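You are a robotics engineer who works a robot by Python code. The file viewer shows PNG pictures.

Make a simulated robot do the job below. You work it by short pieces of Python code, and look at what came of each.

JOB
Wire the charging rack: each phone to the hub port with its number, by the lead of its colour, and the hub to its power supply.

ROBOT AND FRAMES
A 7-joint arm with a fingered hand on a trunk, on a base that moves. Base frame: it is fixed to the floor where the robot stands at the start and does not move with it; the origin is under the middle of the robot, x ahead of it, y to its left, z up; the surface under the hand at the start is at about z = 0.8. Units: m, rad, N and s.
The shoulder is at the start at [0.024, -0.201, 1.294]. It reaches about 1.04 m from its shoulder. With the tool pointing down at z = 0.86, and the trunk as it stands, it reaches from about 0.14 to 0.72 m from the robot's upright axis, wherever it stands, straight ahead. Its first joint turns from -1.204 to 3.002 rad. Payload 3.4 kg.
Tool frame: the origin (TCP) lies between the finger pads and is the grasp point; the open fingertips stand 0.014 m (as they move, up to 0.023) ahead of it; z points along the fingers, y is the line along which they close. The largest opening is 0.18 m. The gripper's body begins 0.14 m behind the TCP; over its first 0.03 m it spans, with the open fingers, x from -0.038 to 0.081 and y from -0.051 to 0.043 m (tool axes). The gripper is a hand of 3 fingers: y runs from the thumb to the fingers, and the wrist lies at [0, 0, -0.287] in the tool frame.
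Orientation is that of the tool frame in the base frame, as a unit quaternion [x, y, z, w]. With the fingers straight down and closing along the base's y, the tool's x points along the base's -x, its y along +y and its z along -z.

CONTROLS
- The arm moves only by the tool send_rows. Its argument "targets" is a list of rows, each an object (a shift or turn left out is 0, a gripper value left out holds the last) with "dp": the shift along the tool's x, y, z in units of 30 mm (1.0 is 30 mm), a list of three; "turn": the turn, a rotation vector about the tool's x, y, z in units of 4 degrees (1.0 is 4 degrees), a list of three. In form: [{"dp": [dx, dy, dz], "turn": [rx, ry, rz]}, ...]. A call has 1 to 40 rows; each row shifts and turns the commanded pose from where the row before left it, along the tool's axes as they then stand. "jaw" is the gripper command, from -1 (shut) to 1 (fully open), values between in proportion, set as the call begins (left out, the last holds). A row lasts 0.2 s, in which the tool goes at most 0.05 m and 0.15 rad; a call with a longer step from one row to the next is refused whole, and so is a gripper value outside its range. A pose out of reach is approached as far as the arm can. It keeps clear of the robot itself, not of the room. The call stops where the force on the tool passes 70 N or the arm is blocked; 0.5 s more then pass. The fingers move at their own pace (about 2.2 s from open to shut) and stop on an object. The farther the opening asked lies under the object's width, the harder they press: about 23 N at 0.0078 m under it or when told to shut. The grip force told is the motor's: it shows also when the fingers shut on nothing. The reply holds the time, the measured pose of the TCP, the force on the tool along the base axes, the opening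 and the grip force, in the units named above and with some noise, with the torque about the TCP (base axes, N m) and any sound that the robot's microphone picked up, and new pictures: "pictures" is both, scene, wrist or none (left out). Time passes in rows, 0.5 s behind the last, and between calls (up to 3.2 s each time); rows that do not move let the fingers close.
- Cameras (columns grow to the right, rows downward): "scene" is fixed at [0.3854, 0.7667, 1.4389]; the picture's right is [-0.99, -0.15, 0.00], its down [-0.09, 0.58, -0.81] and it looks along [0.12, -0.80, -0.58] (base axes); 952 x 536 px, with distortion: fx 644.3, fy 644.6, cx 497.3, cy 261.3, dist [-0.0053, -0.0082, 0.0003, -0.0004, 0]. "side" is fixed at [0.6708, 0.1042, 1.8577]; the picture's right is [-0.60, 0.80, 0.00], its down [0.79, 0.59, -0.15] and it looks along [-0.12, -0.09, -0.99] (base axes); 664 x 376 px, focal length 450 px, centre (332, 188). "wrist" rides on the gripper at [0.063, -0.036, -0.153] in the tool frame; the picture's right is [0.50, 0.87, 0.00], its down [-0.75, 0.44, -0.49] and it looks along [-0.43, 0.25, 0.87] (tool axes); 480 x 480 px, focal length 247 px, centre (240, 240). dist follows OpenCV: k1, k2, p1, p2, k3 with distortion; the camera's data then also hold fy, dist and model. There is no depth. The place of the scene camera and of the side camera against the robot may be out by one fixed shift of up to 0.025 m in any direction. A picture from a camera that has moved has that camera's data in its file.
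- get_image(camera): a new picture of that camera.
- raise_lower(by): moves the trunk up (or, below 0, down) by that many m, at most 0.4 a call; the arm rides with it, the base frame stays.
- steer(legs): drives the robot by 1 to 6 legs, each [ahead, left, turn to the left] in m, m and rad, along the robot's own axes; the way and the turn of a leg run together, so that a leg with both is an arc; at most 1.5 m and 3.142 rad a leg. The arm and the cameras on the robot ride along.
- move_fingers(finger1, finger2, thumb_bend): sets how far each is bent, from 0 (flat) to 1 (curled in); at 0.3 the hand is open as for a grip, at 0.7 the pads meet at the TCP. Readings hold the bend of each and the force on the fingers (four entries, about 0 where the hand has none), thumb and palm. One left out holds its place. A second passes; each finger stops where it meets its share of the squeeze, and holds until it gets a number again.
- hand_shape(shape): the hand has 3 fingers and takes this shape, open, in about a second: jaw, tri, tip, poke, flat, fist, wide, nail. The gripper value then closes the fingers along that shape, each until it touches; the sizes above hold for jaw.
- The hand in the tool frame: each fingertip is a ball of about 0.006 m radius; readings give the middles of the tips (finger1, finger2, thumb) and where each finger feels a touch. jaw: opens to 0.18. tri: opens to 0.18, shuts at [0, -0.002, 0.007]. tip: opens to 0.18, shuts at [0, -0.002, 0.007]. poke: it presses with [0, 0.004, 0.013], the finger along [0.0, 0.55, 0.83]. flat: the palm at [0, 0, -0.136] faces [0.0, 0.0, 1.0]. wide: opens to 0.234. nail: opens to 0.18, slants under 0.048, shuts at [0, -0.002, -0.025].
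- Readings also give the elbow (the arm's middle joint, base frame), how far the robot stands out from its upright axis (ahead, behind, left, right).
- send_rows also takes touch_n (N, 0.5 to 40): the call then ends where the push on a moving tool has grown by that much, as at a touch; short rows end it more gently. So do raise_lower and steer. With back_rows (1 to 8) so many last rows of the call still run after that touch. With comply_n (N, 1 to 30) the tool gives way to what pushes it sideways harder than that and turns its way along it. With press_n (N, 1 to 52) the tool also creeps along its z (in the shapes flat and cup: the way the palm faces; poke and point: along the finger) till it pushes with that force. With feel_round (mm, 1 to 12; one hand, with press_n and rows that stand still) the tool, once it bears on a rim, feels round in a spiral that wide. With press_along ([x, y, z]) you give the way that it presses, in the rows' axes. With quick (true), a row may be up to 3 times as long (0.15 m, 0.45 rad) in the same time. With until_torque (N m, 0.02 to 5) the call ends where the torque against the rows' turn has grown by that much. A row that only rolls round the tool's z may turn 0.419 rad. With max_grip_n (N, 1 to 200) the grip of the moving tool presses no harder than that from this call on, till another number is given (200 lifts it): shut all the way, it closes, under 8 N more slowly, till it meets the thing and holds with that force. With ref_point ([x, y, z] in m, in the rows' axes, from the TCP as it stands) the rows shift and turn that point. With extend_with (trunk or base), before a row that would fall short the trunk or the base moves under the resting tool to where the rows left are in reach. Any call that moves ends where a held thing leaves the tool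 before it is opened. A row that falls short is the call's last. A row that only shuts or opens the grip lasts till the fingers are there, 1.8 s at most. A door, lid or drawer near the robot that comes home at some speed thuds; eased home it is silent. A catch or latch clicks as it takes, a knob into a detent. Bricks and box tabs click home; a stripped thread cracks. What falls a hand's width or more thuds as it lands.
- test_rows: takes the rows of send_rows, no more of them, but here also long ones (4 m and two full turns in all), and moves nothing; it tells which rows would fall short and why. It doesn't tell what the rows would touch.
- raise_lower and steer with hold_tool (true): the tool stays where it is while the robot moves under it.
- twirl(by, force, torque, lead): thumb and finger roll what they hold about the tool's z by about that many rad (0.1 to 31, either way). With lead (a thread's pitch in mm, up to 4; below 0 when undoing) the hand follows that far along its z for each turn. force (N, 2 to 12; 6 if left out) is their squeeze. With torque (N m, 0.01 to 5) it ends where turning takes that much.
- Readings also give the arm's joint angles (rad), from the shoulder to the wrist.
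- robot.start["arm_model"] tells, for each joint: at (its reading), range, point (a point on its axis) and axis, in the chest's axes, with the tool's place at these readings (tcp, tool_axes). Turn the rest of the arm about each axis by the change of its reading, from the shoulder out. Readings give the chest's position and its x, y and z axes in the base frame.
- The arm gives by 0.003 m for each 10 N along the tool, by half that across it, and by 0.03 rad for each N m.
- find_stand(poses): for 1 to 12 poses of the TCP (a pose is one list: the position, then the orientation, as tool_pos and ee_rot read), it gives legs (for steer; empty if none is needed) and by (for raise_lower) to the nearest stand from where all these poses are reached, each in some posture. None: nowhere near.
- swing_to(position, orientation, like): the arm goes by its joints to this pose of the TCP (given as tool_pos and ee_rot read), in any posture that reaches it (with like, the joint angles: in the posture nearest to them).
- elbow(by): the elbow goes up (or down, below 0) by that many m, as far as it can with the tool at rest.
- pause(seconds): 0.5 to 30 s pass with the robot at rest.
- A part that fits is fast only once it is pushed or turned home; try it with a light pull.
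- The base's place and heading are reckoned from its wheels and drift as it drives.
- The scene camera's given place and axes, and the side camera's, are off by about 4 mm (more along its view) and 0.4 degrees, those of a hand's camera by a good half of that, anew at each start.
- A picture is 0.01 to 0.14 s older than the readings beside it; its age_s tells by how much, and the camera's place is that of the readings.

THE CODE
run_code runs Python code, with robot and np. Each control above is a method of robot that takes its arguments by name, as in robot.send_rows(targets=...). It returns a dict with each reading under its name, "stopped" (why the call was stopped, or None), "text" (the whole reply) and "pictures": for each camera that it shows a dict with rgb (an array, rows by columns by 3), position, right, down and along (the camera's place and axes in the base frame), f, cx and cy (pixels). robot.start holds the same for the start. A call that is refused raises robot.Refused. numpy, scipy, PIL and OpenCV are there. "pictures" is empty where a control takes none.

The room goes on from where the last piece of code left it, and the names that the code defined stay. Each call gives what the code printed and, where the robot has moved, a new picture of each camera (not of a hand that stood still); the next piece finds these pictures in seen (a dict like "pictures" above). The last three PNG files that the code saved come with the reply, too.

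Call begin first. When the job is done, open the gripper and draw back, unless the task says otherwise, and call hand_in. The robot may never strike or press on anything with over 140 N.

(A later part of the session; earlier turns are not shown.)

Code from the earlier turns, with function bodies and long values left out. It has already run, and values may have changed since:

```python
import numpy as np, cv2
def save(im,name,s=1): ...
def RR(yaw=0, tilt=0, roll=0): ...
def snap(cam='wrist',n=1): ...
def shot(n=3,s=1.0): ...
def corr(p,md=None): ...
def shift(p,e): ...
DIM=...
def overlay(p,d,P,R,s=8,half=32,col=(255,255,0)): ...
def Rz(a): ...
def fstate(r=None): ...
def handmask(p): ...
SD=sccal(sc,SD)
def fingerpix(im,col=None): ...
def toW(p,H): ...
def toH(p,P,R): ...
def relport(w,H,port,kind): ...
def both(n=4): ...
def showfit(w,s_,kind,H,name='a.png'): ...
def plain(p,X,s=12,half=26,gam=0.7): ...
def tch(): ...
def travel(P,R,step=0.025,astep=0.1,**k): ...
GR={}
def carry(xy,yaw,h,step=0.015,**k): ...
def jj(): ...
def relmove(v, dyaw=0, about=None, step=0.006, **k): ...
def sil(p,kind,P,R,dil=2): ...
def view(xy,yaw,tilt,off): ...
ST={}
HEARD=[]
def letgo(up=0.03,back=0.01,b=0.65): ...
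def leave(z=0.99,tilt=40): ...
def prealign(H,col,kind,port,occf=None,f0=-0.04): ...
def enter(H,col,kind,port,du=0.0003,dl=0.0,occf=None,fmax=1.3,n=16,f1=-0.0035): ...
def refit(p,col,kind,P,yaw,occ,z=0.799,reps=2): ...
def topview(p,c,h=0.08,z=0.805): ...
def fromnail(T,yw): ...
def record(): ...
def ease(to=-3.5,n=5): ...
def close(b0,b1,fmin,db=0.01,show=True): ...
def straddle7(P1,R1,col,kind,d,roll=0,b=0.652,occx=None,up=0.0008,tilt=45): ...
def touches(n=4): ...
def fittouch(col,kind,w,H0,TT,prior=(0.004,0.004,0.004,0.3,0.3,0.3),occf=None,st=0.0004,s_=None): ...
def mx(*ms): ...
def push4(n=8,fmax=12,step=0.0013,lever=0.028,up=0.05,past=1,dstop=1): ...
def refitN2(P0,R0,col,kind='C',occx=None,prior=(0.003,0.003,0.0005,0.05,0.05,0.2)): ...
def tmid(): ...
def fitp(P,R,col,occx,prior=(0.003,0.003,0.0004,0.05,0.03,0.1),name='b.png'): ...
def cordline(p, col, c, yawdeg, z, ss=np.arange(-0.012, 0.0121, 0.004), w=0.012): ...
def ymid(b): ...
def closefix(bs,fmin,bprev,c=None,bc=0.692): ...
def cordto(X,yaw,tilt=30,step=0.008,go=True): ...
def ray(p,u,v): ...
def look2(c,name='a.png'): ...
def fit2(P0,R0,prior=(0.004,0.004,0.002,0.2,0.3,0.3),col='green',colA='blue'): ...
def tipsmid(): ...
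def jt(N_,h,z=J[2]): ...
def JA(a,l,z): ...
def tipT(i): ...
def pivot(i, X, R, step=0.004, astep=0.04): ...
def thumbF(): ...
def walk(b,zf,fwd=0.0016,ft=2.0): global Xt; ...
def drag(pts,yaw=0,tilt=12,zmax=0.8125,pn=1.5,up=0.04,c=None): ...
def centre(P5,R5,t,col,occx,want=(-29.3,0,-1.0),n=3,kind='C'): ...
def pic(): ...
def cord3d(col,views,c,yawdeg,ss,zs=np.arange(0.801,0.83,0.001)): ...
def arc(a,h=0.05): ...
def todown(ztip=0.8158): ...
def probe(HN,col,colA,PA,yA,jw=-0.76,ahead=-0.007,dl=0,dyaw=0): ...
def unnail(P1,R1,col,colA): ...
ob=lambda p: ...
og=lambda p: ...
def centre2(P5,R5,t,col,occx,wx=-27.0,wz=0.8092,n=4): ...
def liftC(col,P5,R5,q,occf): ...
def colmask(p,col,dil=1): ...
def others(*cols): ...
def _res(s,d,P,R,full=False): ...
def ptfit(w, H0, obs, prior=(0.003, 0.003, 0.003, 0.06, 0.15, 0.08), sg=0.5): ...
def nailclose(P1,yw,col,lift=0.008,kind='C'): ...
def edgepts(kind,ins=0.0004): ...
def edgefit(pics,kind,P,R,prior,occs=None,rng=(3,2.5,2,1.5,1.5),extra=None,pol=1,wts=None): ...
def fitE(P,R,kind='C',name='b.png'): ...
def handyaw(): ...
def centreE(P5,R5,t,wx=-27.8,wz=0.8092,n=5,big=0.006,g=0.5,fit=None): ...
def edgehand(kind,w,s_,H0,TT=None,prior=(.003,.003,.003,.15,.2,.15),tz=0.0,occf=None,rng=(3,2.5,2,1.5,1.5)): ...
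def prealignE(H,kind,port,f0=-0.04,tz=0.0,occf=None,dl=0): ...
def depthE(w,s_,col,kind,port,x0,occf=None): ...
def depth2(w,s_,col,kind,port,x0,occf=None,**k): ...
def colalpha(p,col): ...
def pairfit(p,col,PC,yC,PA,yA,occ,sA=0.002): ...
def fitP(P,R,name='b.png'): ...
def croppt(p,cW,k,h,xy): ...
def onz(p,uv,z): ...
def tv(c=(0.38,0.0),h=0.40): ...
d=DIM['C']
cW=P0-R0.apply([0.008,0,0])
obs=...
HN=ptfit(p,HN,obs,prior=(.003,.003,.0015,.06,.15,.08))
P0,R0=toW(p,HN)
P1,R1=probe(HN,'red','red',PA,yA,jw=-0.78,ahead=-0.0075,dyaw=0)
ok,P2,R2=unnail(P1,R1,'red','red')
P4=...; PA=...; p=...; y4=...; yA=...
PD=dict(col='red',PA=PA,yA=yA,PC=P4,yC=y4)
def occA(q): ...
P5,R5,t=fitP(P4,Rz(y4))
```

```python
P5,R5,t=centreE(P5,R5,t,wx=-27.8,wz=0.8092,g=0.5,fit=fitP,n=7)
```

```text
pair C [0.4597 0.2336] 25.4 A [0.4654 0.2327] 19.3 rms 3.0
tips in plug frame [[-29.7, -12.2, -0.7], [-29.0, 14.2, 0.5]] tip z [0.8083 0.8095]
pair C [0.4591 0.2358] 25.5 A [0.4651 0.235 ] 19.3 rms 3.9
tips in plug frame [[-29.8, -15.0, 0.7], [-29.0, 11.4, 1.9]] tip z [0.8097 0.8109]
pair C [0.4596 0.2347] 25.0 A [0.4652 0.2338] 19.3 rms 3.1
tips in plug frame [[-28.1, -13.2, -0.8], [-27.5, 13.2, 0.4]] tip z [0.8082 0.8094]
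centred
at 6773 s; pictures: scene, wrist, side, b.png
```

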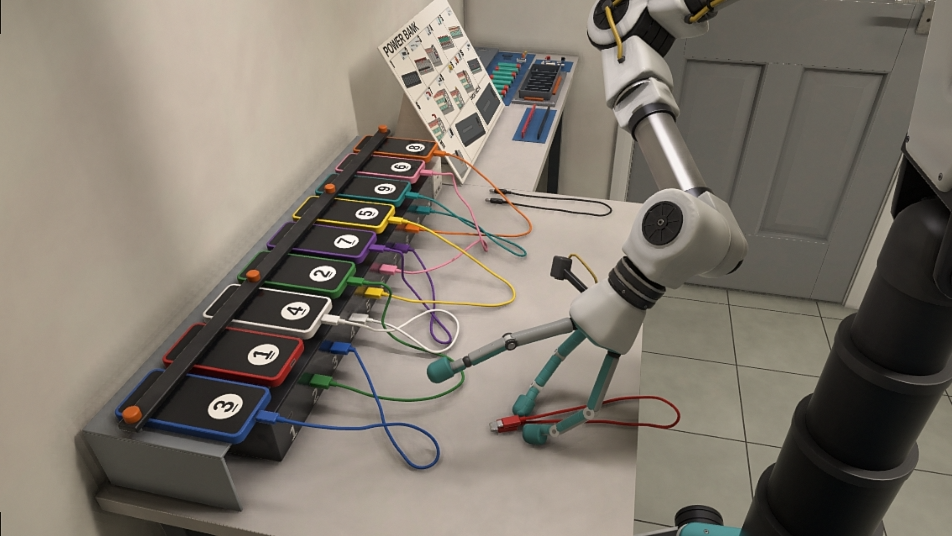

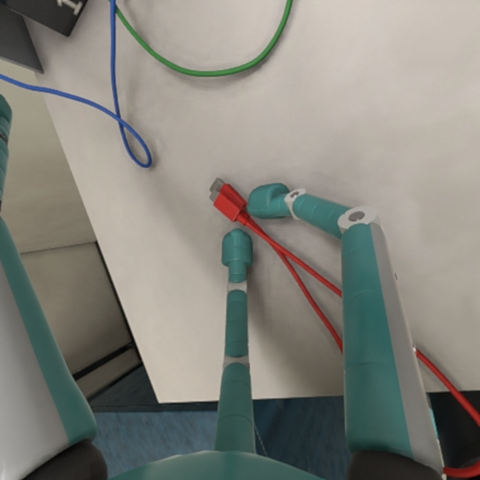

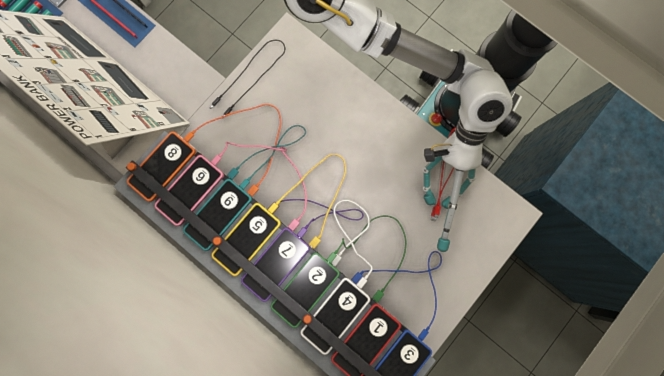

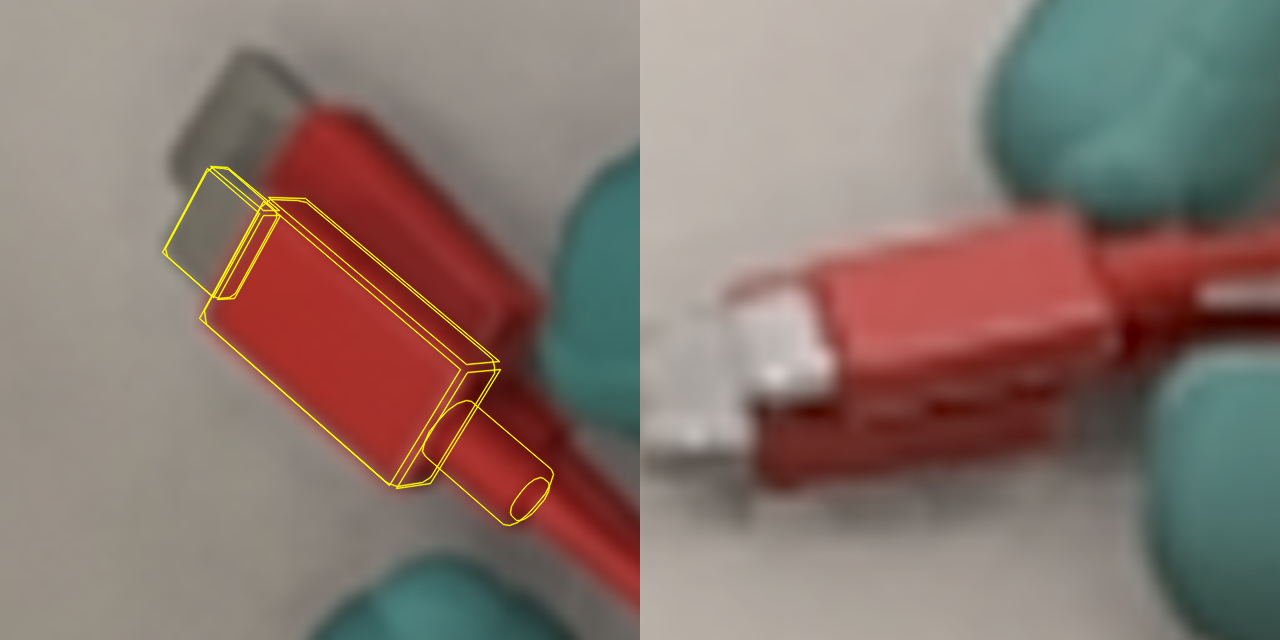

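```python
okc=close(0.678,0.705,3.2,db=0.008);tch()
q=corr(shot(3,0.5));save(np.hstack([plain(q,P5-R5.apply([0.012,0,0]),10,32),plain(shift(snap('scene',3),SD),P5-R5.apply([0.012,0,0]),16,20)]),'a.png')
if okc:
    H0=toH(q,P5+(q['position']-P5)/np.linalg.norm(q['position']-P5)*0.003+R5.apply([0.004,0,0]),Rz(R5.as_euler('ZYX')[0]))
    relmove([0,0,0.008],step=0.002);relmove([0,0,0.017],step=0.004);fstate()
    relmove([0.0,-0.035,0.02],step=0.006);fstate()
    w,s_=both();TT=touches(3);occf=lambda p:mx(fingerpix(p['rgb']),sil(p,'A',PD['PA'],Rz(PD['yA'])))
    H=fittouch('red','C',w,H0,TT,prior=(.003,.003,.003,.15,.2,.15),occf=occf,s_=s_,st=0.0008)
    P,R=toW(w,H);print(P,R.as_euler('ZYX',degrees=True));showfit(w,s_,'C',H,'b.png');tch();print({k:GR[k] for k in GR if k in('kind','tilt','d','col','z0')})
```

```text
0.678 [[11.7, 7.7, 7.3], [-12.3, 7.2, 6.9]] [0.0, 0.1] [0.67, 0.67] [0.8088 0.8094]
0.686 [[9.7, 6.4, 7.5], [-9.4, 4.7, 7.5]] [0.0, 0.0] [0.68, 0.68] [0.8094 0.8104]
0.694 [[7.9, 4.5, 8.0], [-7.2, 3.9, 6.2]] [1.9, 1.8] [0.69, 0.69] [0.8101 0.8119]
0.702 [[7.0, 2.6, 7.4], [-5.5, 1.0, 8.2]] [4.9, 4.9] [0.7, 0.7] [0.8117 0.812 ]
   touch [[3.0, 0.7, 6.7], [-2.8, 0.6, 7.5]] below centre [-1.7 -0.8] tip z [0.8117 0.812 ]
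tips [[7.0, 2.6, 7.4], [-5.5, 1.0, 8.2], [-0.5, -137.9, -15.6]] f 5.0 4.7 0.0 g 5.0 w 0.1268 F [-0.4, 0.0, -0.2] z 0.8448
tips [[7.0, 2.6, 7.4], [-5.5, 1.0, 8.2], [-0.5, -137.9, -15.6]] f 4.9 4.9 0.1 g 5.4 w 0.1268 F [0.0, -0.4, 0.2] z 0.866
no rack features
d [1.3 0.9 2.4] [ 0.5 -3.2 -0.1] +- [0.1  0.11 0.15] [1.5 0.8 0.6] rms 5.56 touch [[-26.9, -3.3, 1.1], [-27.3, 2.3, 1.0]]
[0.4641 0.2012 0.8605] [24.7986 -3.2366  0.3684]
   touch [[3.2, 0.9, 7.2], [-2.8, 1.1, 6.7]] below centre [-1.1 -1.2] tip z [0.8586 0.8589]
{'col': 'red', 'kind': 'C', 'tilt': 36, 'd': 0.026299999999999997}
at 6788 s; pictures: scene, wrist, side, a.png, b.png
```

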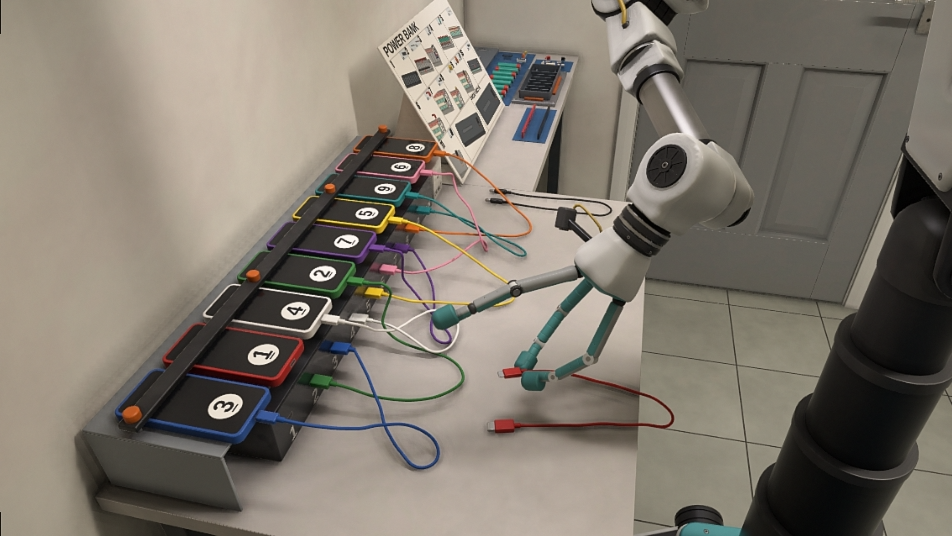

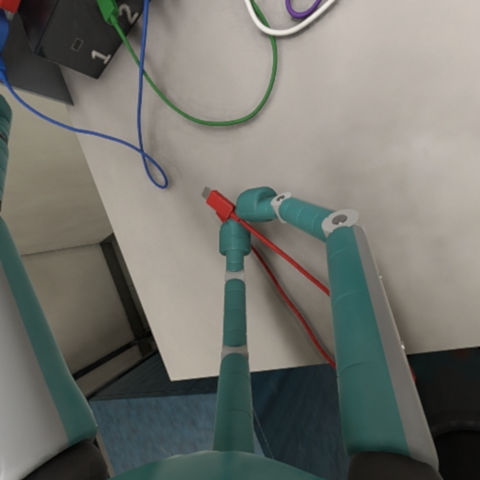

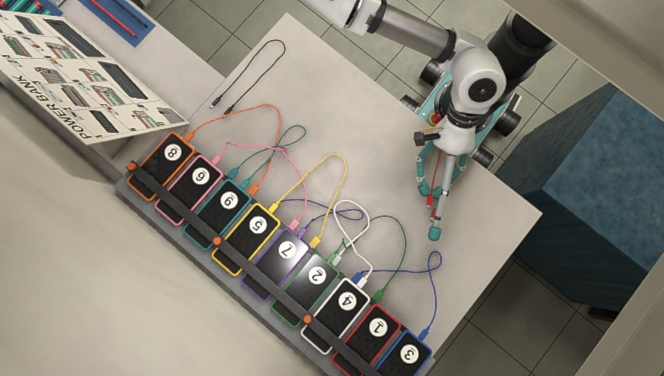

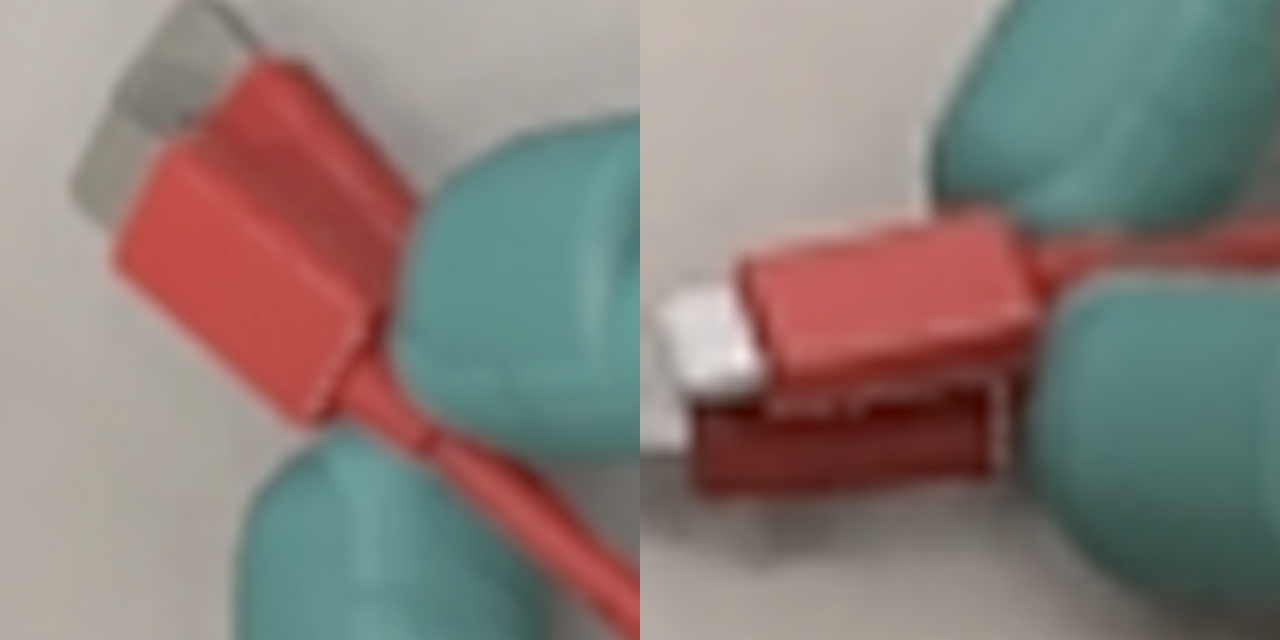

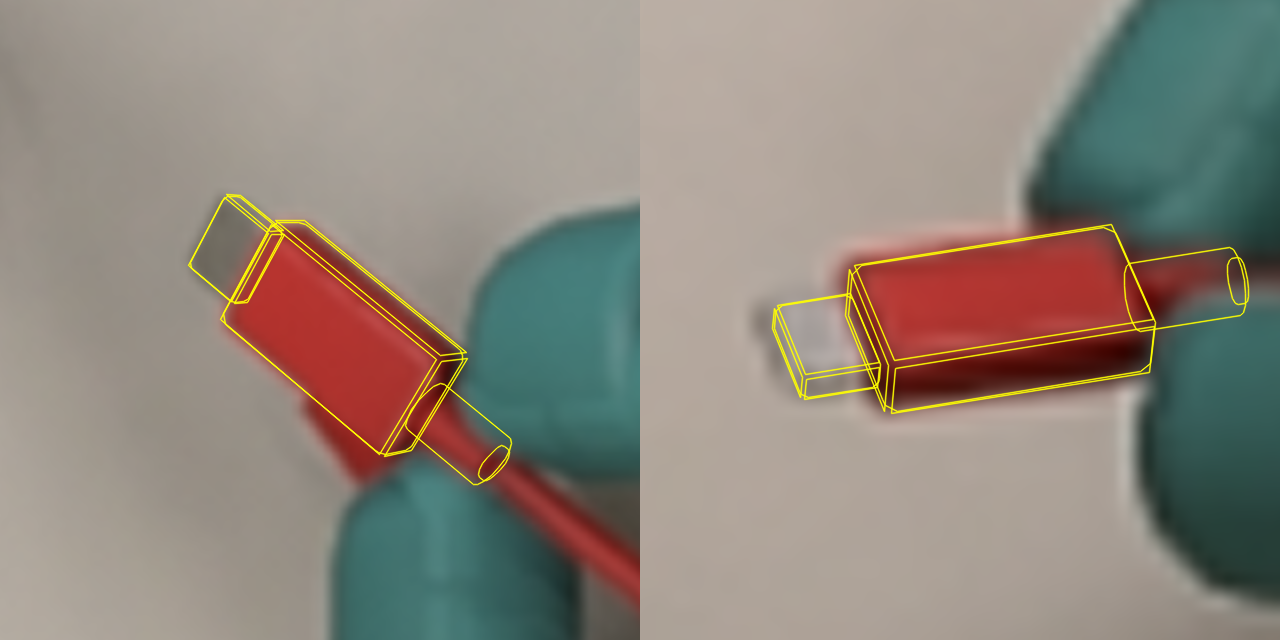

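```python
ims=[]
for xy,yw,h in (((0.50,0.17),10,0.07),((0.55,0.19),0,0.09),((0.59,0.235),-3,0.095)):
    carry(xy,yw,h,step=0.008);ims.append(tv((0.48,0.2)))
save(np.hstack(ims),'a.png');jj()
w,s_=both();TT=touches(3);occf=others('green','blue')
H=fittouch('red','C',w,H,TT,prior=(.002,.002,.002,.1,.1,.1),occf=occf,s_=s_,st=0.0008);showfit(w,s_,'C',H,'b.png');relport(w,H,'pred','C')
```

```text
at [0.5  0.17] 10 0.07 F [0.6, 0.9, -0.5] ff [5.0, 4.8]
at [0.55 0.19] 0 0.09 F [1.3, -0.3, -0.6] ff [5.0, 4.8]
at [0.59  0.235] -3 0.095 F [-0.4, 0.6, -0.3] ff [5.1, 4.8]
q [1.13, 0.26, -1.88, 1.88, 0.42, -1.52, -1.24] elbow [0.38, -0.11, 1.2]
reg ['pred', 'Lred', 'Lwhite'] shift mm [-0.3  0.1  0.6] res px 0.02
d [-0.2  1.   1.7] [-2.6 -4.7  1.5] +- [0.09 0.12 0.17] [1.7 0.7 0.5] rms 6.43 touch [[-27.8, -3.9, -0.7], [-27.0, 2.4, 0.3]]
nose to pred (f,l,u) mm [-91.93 -25.99  11.81] roll,pitch,yaw [-2.2 -8.2  1.5]
at 6797 s; pictures: scene, wrist, side, a.png, b.png
```

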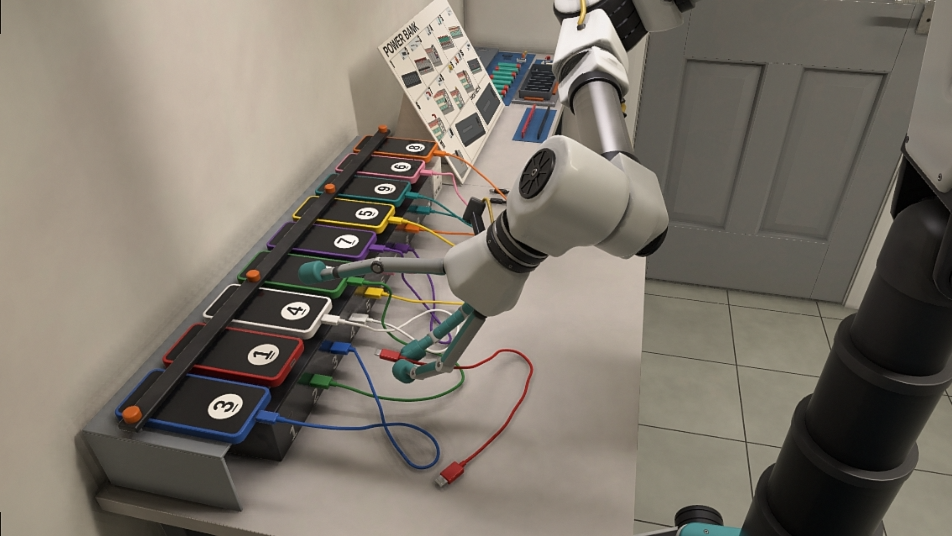

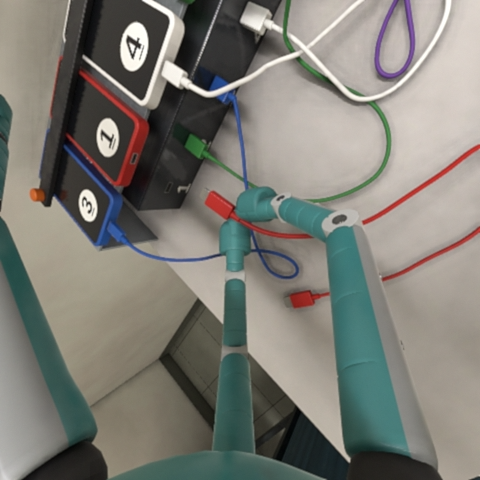

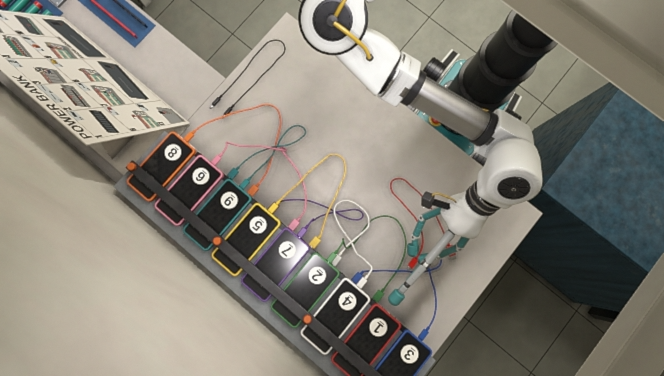

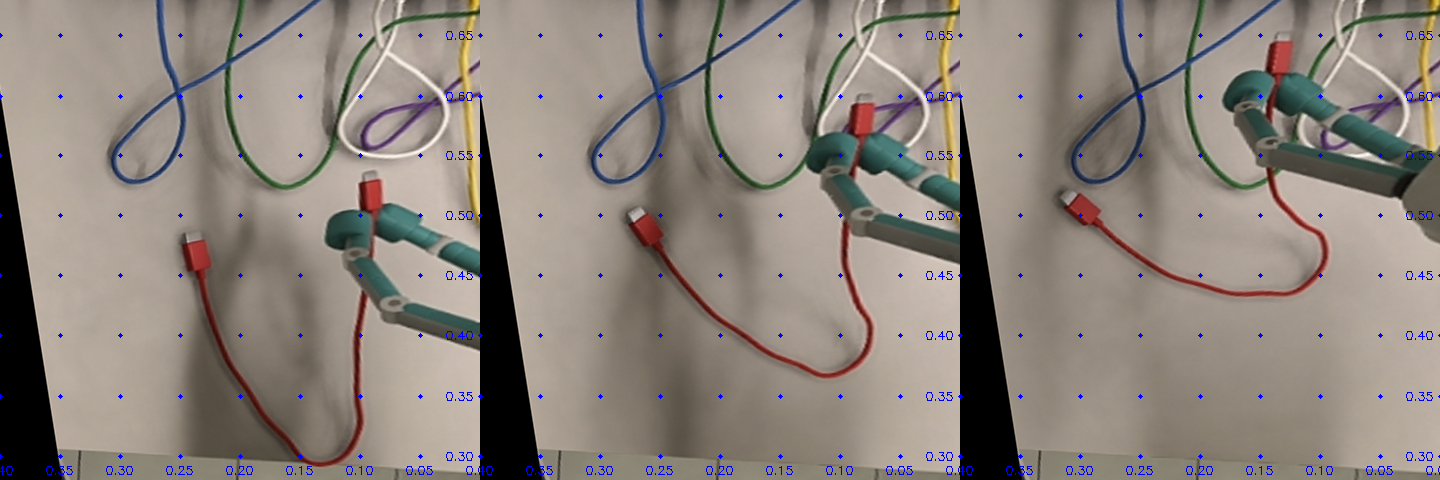

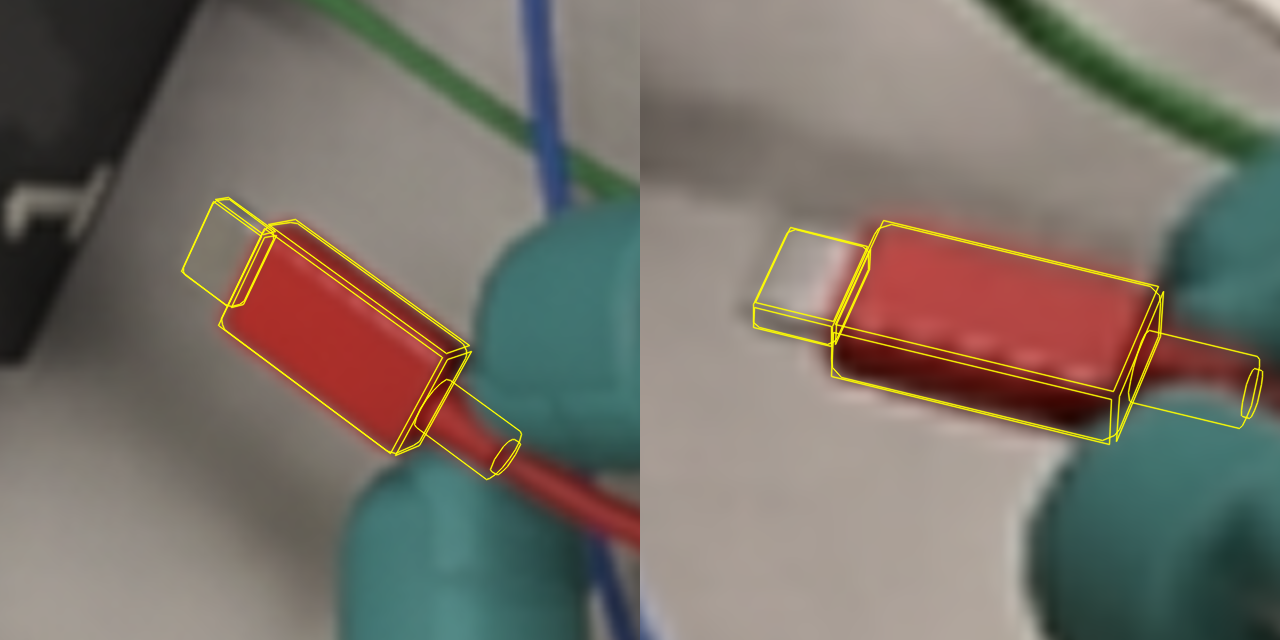

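```python
H,w=prealign(H,'red','C','pred',occf=occf);tch()
```

```text
q [1.17, 0.2, -1.77, 1.67, 0.63, -1.38, -1.38] elbow [0.4, -0.09, 1.22]
reg ['Lblue', 'pred', 'Lred'] shift mm [0.3 0.7 0.8] res px 0.09
in hand: d(f,l,u) mm [-0.4 -0.3  1.3] roll,pitch,yaw [ 2.  -1.2  0. ] +- [0.09 0.13 0.19] [1.7 0.8 0.5] rms 6.6
nose to pred (f,l,u) mm [-40.52  -2.13   3.16] roll,pitch,yaw [ 1.7 -1.3 -0.2]
aligned [-11.22   0.39   0.05]
reg ['Lblue', 'pred', 'Lred'] shift mm [ 1.2  1.  -0.8] res px 0.14
in hand: d(f,l,u) mm [ 0.1  0.2 -0.2] roll,pitch,yaw [-0.9 -0.4 -0. ] +- [0.1  0.11 0.2 ] [1.9 0.8 0.5] rms 6.5
nose to pred (f,l,u) mm [-11.32   0.49  -0.36] roll,pitch,yaw [-0.5 -0.6 -0.1]
   touch [[3.4, 2.0, 6.8], [-3.0, 0.8, 6.9]] below centre [-0.8 -1.2] tip z [0.8935 0.8937]
at 6806 s; pictures: scene, wrist, side, b.png
```

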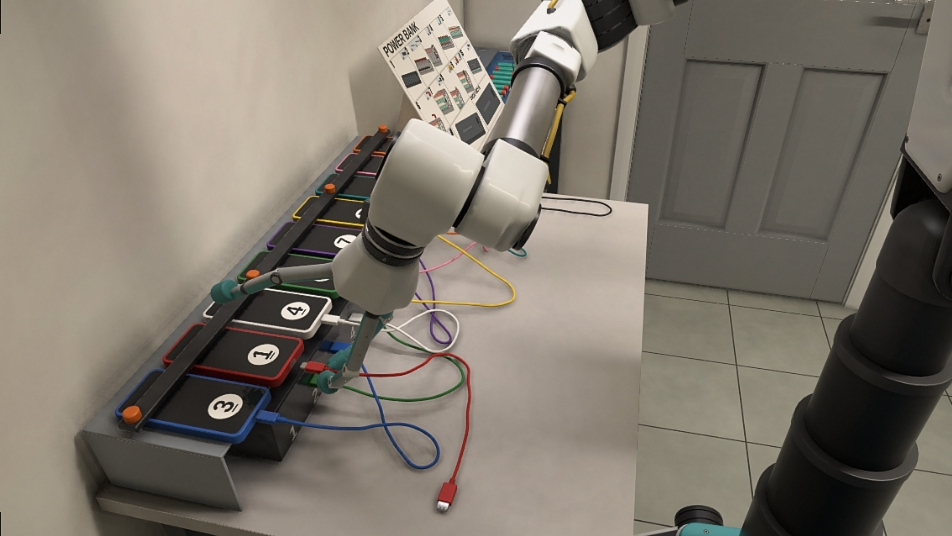

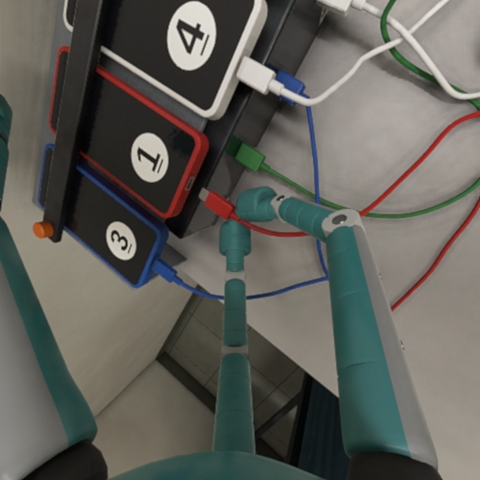

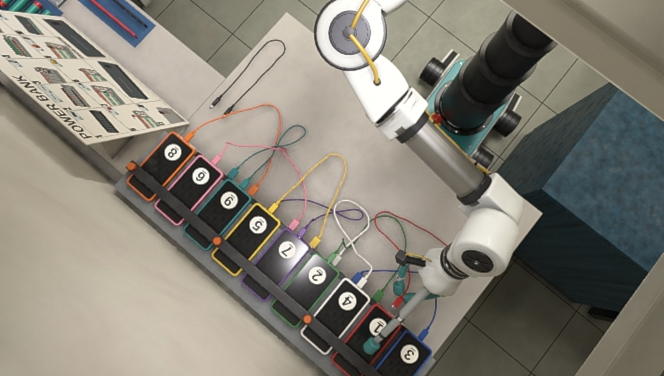

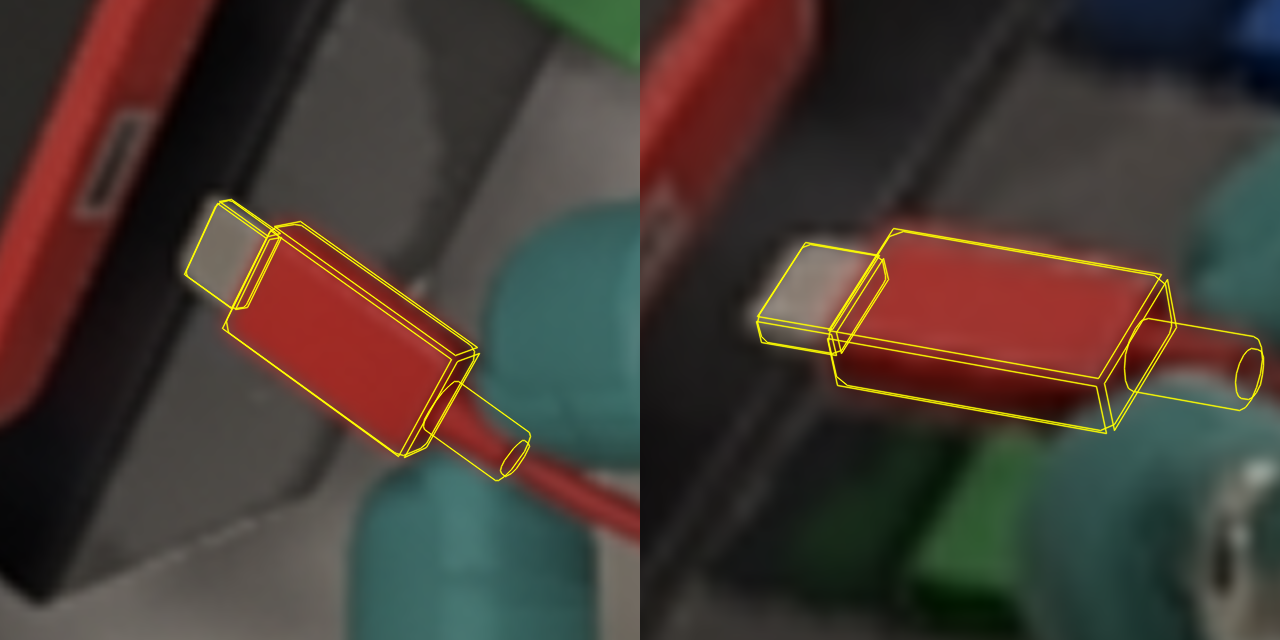

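```python
r=enter(H,'red','C','pred',du=0.0006,dl=0,fmax=0.9,occf=occf)
```

```text
aligned [-3.52 -0.67  0.96]
   [-1.7 -0.3 -0.1] [-0.3  0.3  0.5]
   [-1.9  0.7  0.7] [-0.   0.4 -0.1]
   [-2.  -0.3  1.4] [-0.3  0.4  0.2]
   [-2.4  0.7  1.3] [ 0.3  0.1 -0.2]
   [-2.5  0.6  0. ] [ 0.1  0.4 -0.1]
   [-3.5 -0.7  0.7] [0.  0.3 0.3]
   [-1.7 -0.3  0.7] [-0.3 -0.2 -0.4]
   [-0.9  0.8  0.5] [-0.8  0.3  0.3]
   [-0.9 -0.4  0.4] [-0.7  0.1  0. ]
   [ 0.4 -0.6  1.2] [-2.   0.2 -0. ]
hand [ 0.4 -0.6  1.2] depth -0.1 side -0.3 pitch -0 yaw 0 rms 7 F [-2.1  0.3 -0.1] ff [5.0, 4.7]
at 6826 s; pictures: scene, wrist, side, a.png
```

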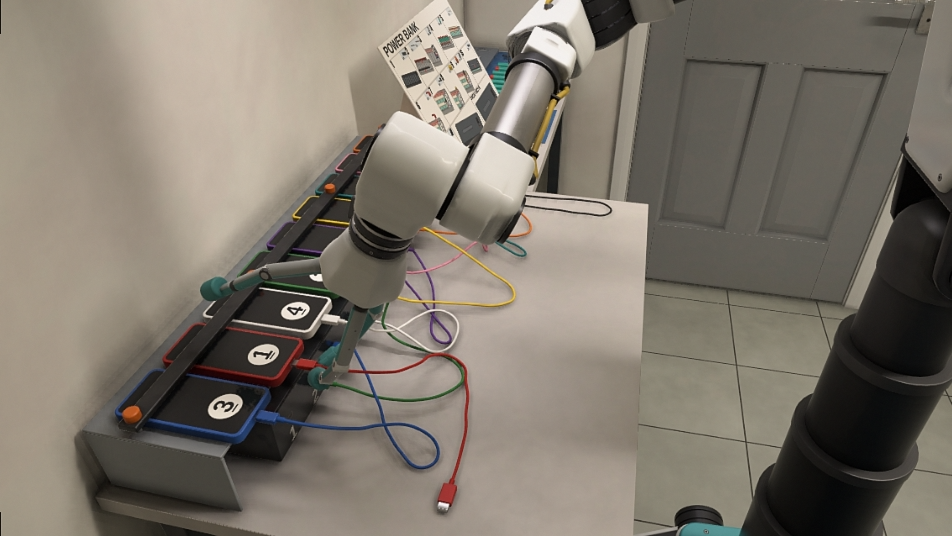

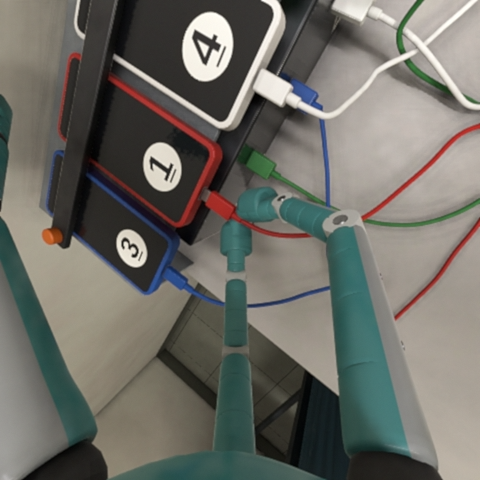

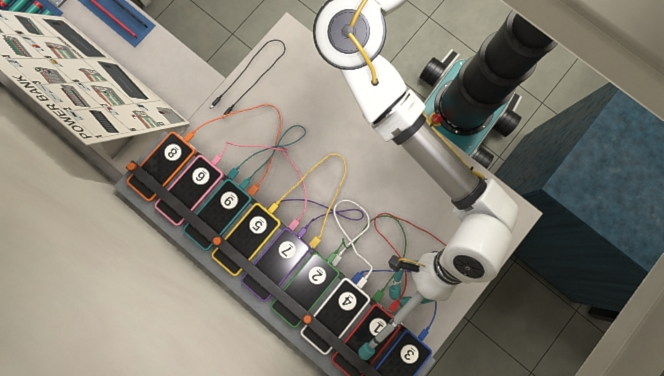

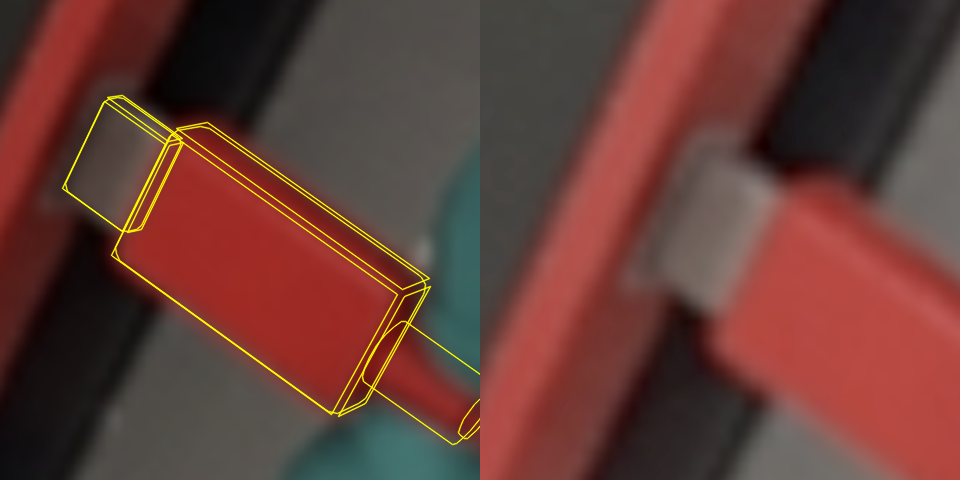

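```python
push4(n=5,fmax=4.5,step=0.0012,up=0)
```

```text
balls [-33.7   0.3   0.3] depth 0.2 side -0.2 pitch -1 yaw -1 F [-3.3 -0.1 -0.2] [5.1, 4.5]
balls [-30.5   0.5   0.1] depth 0.3 side -0.3 pitch 1 yaw -1 F [-3.4  0.6 -0.1] [5.3, 4.7]
balls [-31.3  -0.4   1.5] depth 0.3 side -0.2 pitch 1 yaw -0 F [-3.7  0.1  0.4] [5.6, 5.0]
balls [-30.1   3.1   0.8] depth 1.4 side -0.3 pitch 3 yaw -3 F [-6.   0.1 -0. ] [5.9, 4.9]
tips [[5.7, 2.0, 8.0], [-8.0, 2.1, 7.1], [-0.5, -137.9, -15.6]] f 5.9 4.9 0.0 g 4.9 w 0.1273 F [-5.94, 0.25, -0.18] z 0.9041
at 6830 s; pictures: scene, wrist, side, a.png
```

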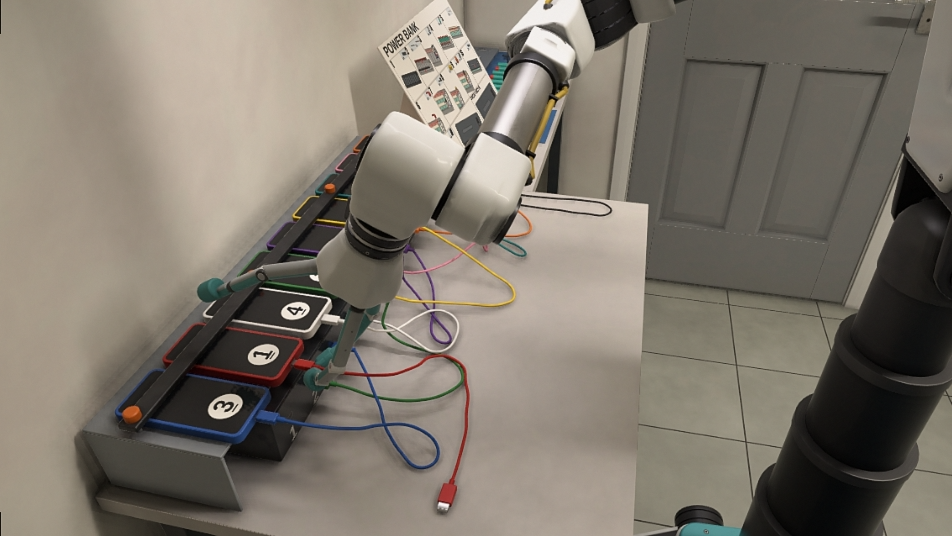

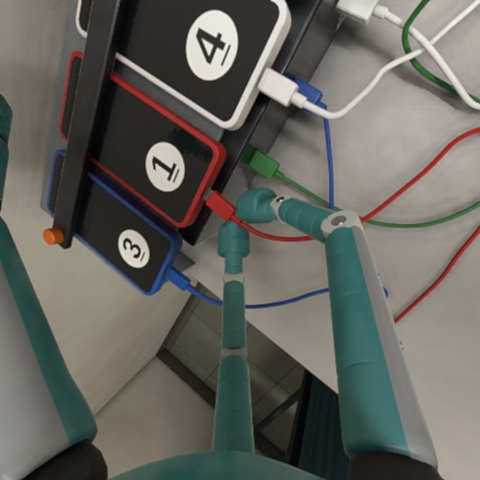

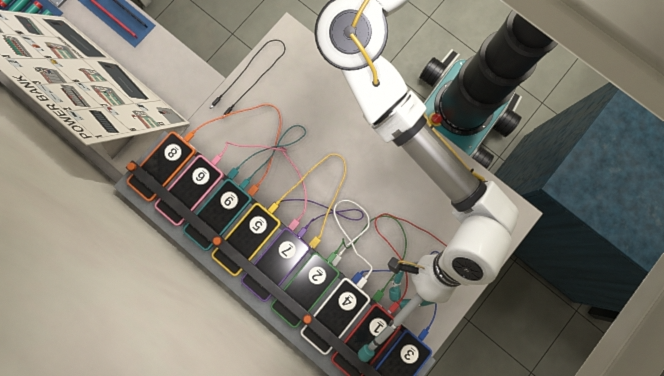

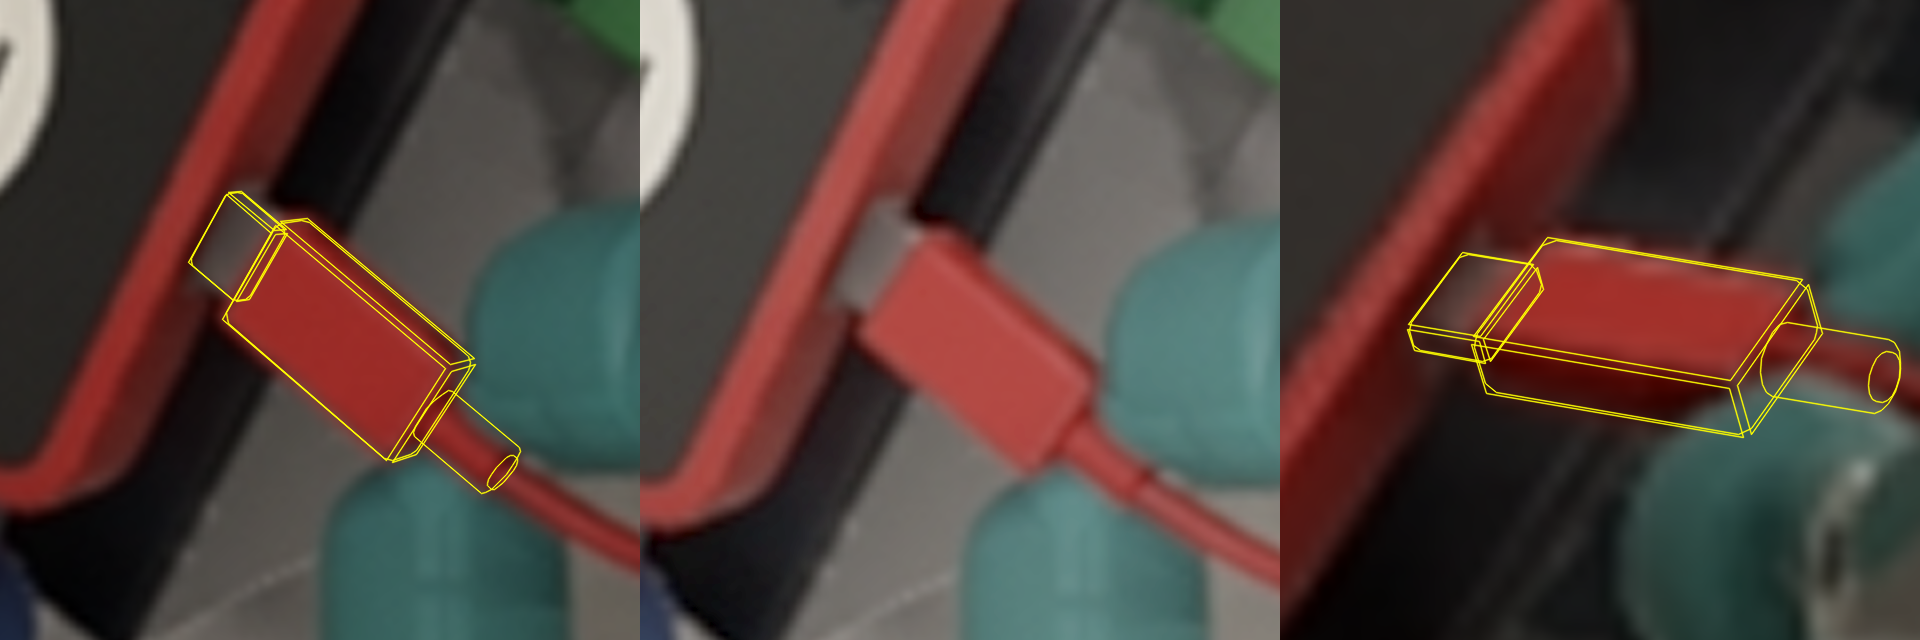

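```python
push4(n=7,fmax=10,step=0.0013,up=0.03);print(HEARD[-2:])
```

```text
balls [-30.7   1.7   0.1] depth 1.6 side -0.1 pitch 0 yaw -1 F [-8.3  0.6 -0.3] [6.1, 5.8]
balls [-27.6   2.7  -1.5] depth 1.8 side -0.1 pitch 0 yaw -2 F [-9.2  0.5 -0.4] [6.9, 6.2]
balls [-26.8  -0.    0.5] depth 3.1 side 0.1 pitch -4 yaw 1 F [-7.9  0.2 -1. ] [5.8, 6.4]
balls [-27.2   3.5  -2.3] depth 2.7 side 0.2 pitch -0 yaw -1 F [-9.2  0.3 -0.8] [6.9, 7.2]
   HEARD snap at 6836.4
balls [-24.2  -1.8   0.5] depth 5.0 side -0.0 pitch 4 yaw 2 F [-11.3   0.3  -1.1] [8.1, 8.7]
tips [[9.2, 0.9, 7.1], [-5.0, 0.6, 6.9], [-0.5, -137.9, -15.6]] f 8.1 8.7 0.0 g 8.4 w 0.1253 F [-11.23, 0.75, -1.26] z 0.9036
[(6478.9, 'snap'), (6836.4, 'snap')]
at 6836 s; pictures: scene, wrist, side, a.png
```

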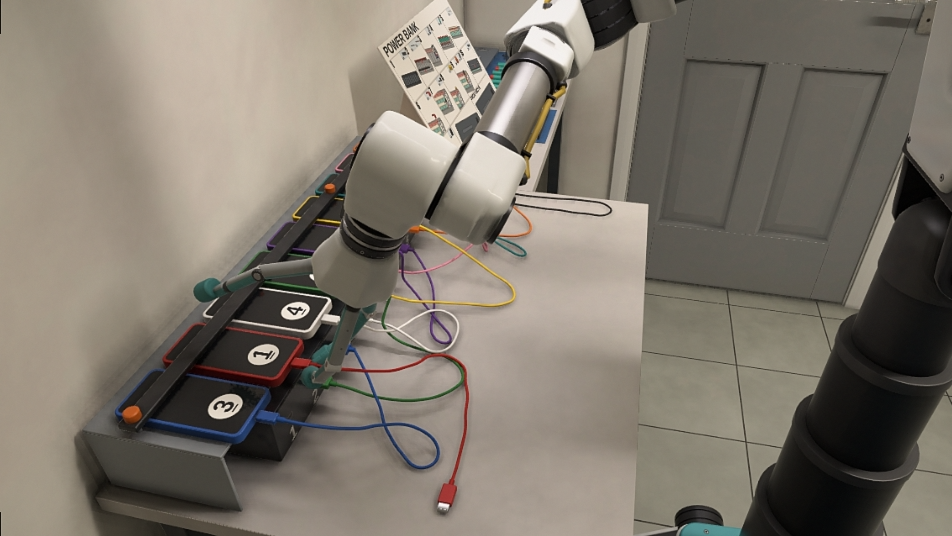

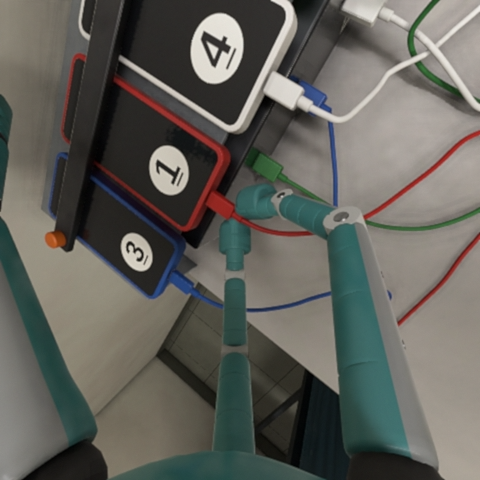

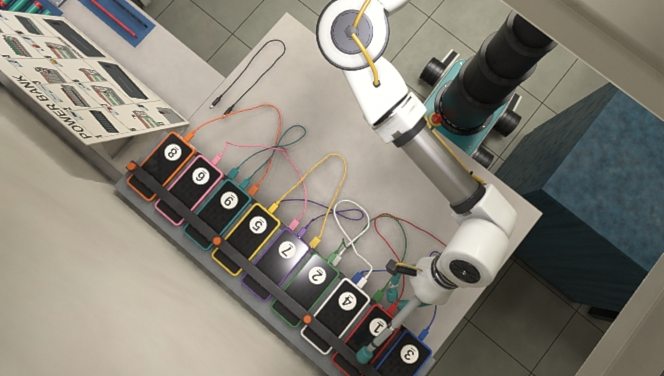

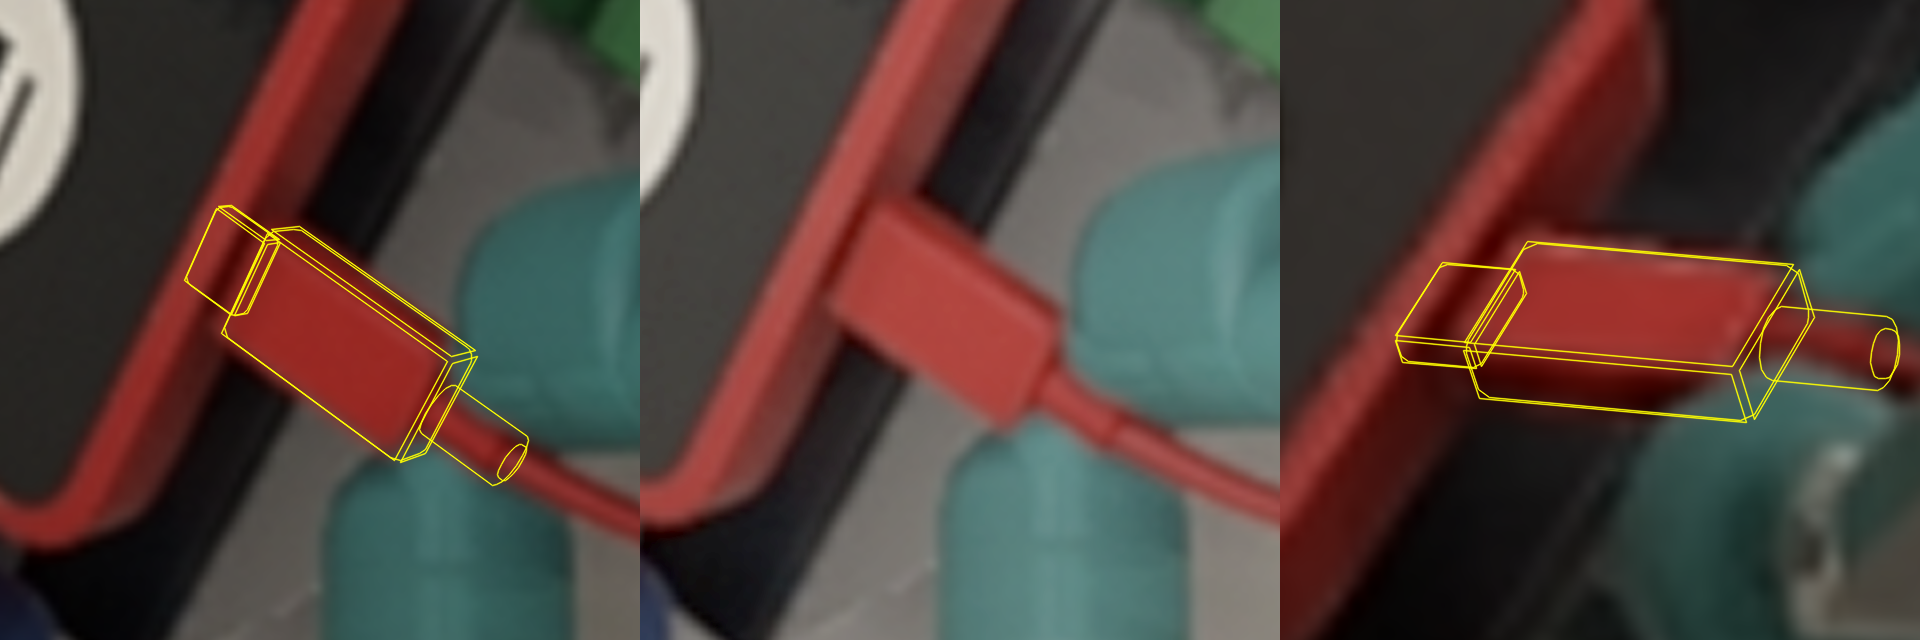

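```python
x=np.array(ST['x'],float); x[0]=0.006; ST['x']=x
ease(n=7);letgo(b=0.65);record();leave()
travel([0.48,0.30,0.95],RR(40,45,-90),step=0.02);jj()
p=view((0.505,0.35),78,45,(-0.04,0.055,0.075));jj()
PA,yA=refit(p,'red','A',np.array([0.508,0.352]),np.radians(78),handmask(p),reps=3)
save(np.hstack([topview(p,PA[:2]-[0,0.02],0.14,0.805),overlay(p,DIM['A'],PA,Rz(yA),8,40)]),'b.png')
```

```text
F [-10.9   0.6  -1.1] [7.4, 8.3]
  F [-9.8  1.  -1. ] [6.6, 7.9]
  F [-7.3  0.2 -1.4] [6.0, 6.5]
  F [-5.9  0.9 -1. ] [5.3, 6.3]
  F [-4.2  0.5 -0.5] [5.0, 5.6]
  F [-3.1  0.8 -1.3] [4.5, 5.4]
tips [[15.0, 7.4, 6.3], [-14.5, 7.9, 7.3], [-0.5, -137.9, -15.6]] f 0.1 0.0 0.0 g 0.1 w 0.1339 F [0.37, -0.14, 0.16] z 0.8999
balls [-45.1  -1.8  26.1] depth 4.8 side 0.1 pitch 1 yaw 1 F [-0.2 -0.2  0.5] [0.0, 0.0]
['h2', 'porange', 'h8', 'pteal', 'h9', 'ppurple', 'h7', 'h6', 'ppink', 'pgreen', 'pyellow', 'h5', 'pwhite', 'h4', 'pblue', 'h3', 'pred'] {'pteal': 6.2, 'h9': 9.3, 'ppurple': np.float64(6.2), 'h7': np.float64(9.2), 'h6': 8.2, 'ppink': 5.4, 'pgreen': 4.9, 'pyellow': 5.1, 'h5': 8.3, 'pwhite': 6.3, 'h4': 7.5, 'pblue': 4.4, 'h3': 6.8, 'pred': 4.8}
q [1.25, 0.41, -2.12, 2.15, 0.06, -1.12, -1.54] elbow [0.39, -0.17, 1.25]
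q [1.31, 0.44, -2.28, 1.88, -0.03, -0.32, -1.88] elbow [0.39, -0.19, 1.26]
refit red A [0.5061 0.3479] 86.6 rms 6.6
at 6860 s; pictures: scene, wrist, side, a.png, b.png
```

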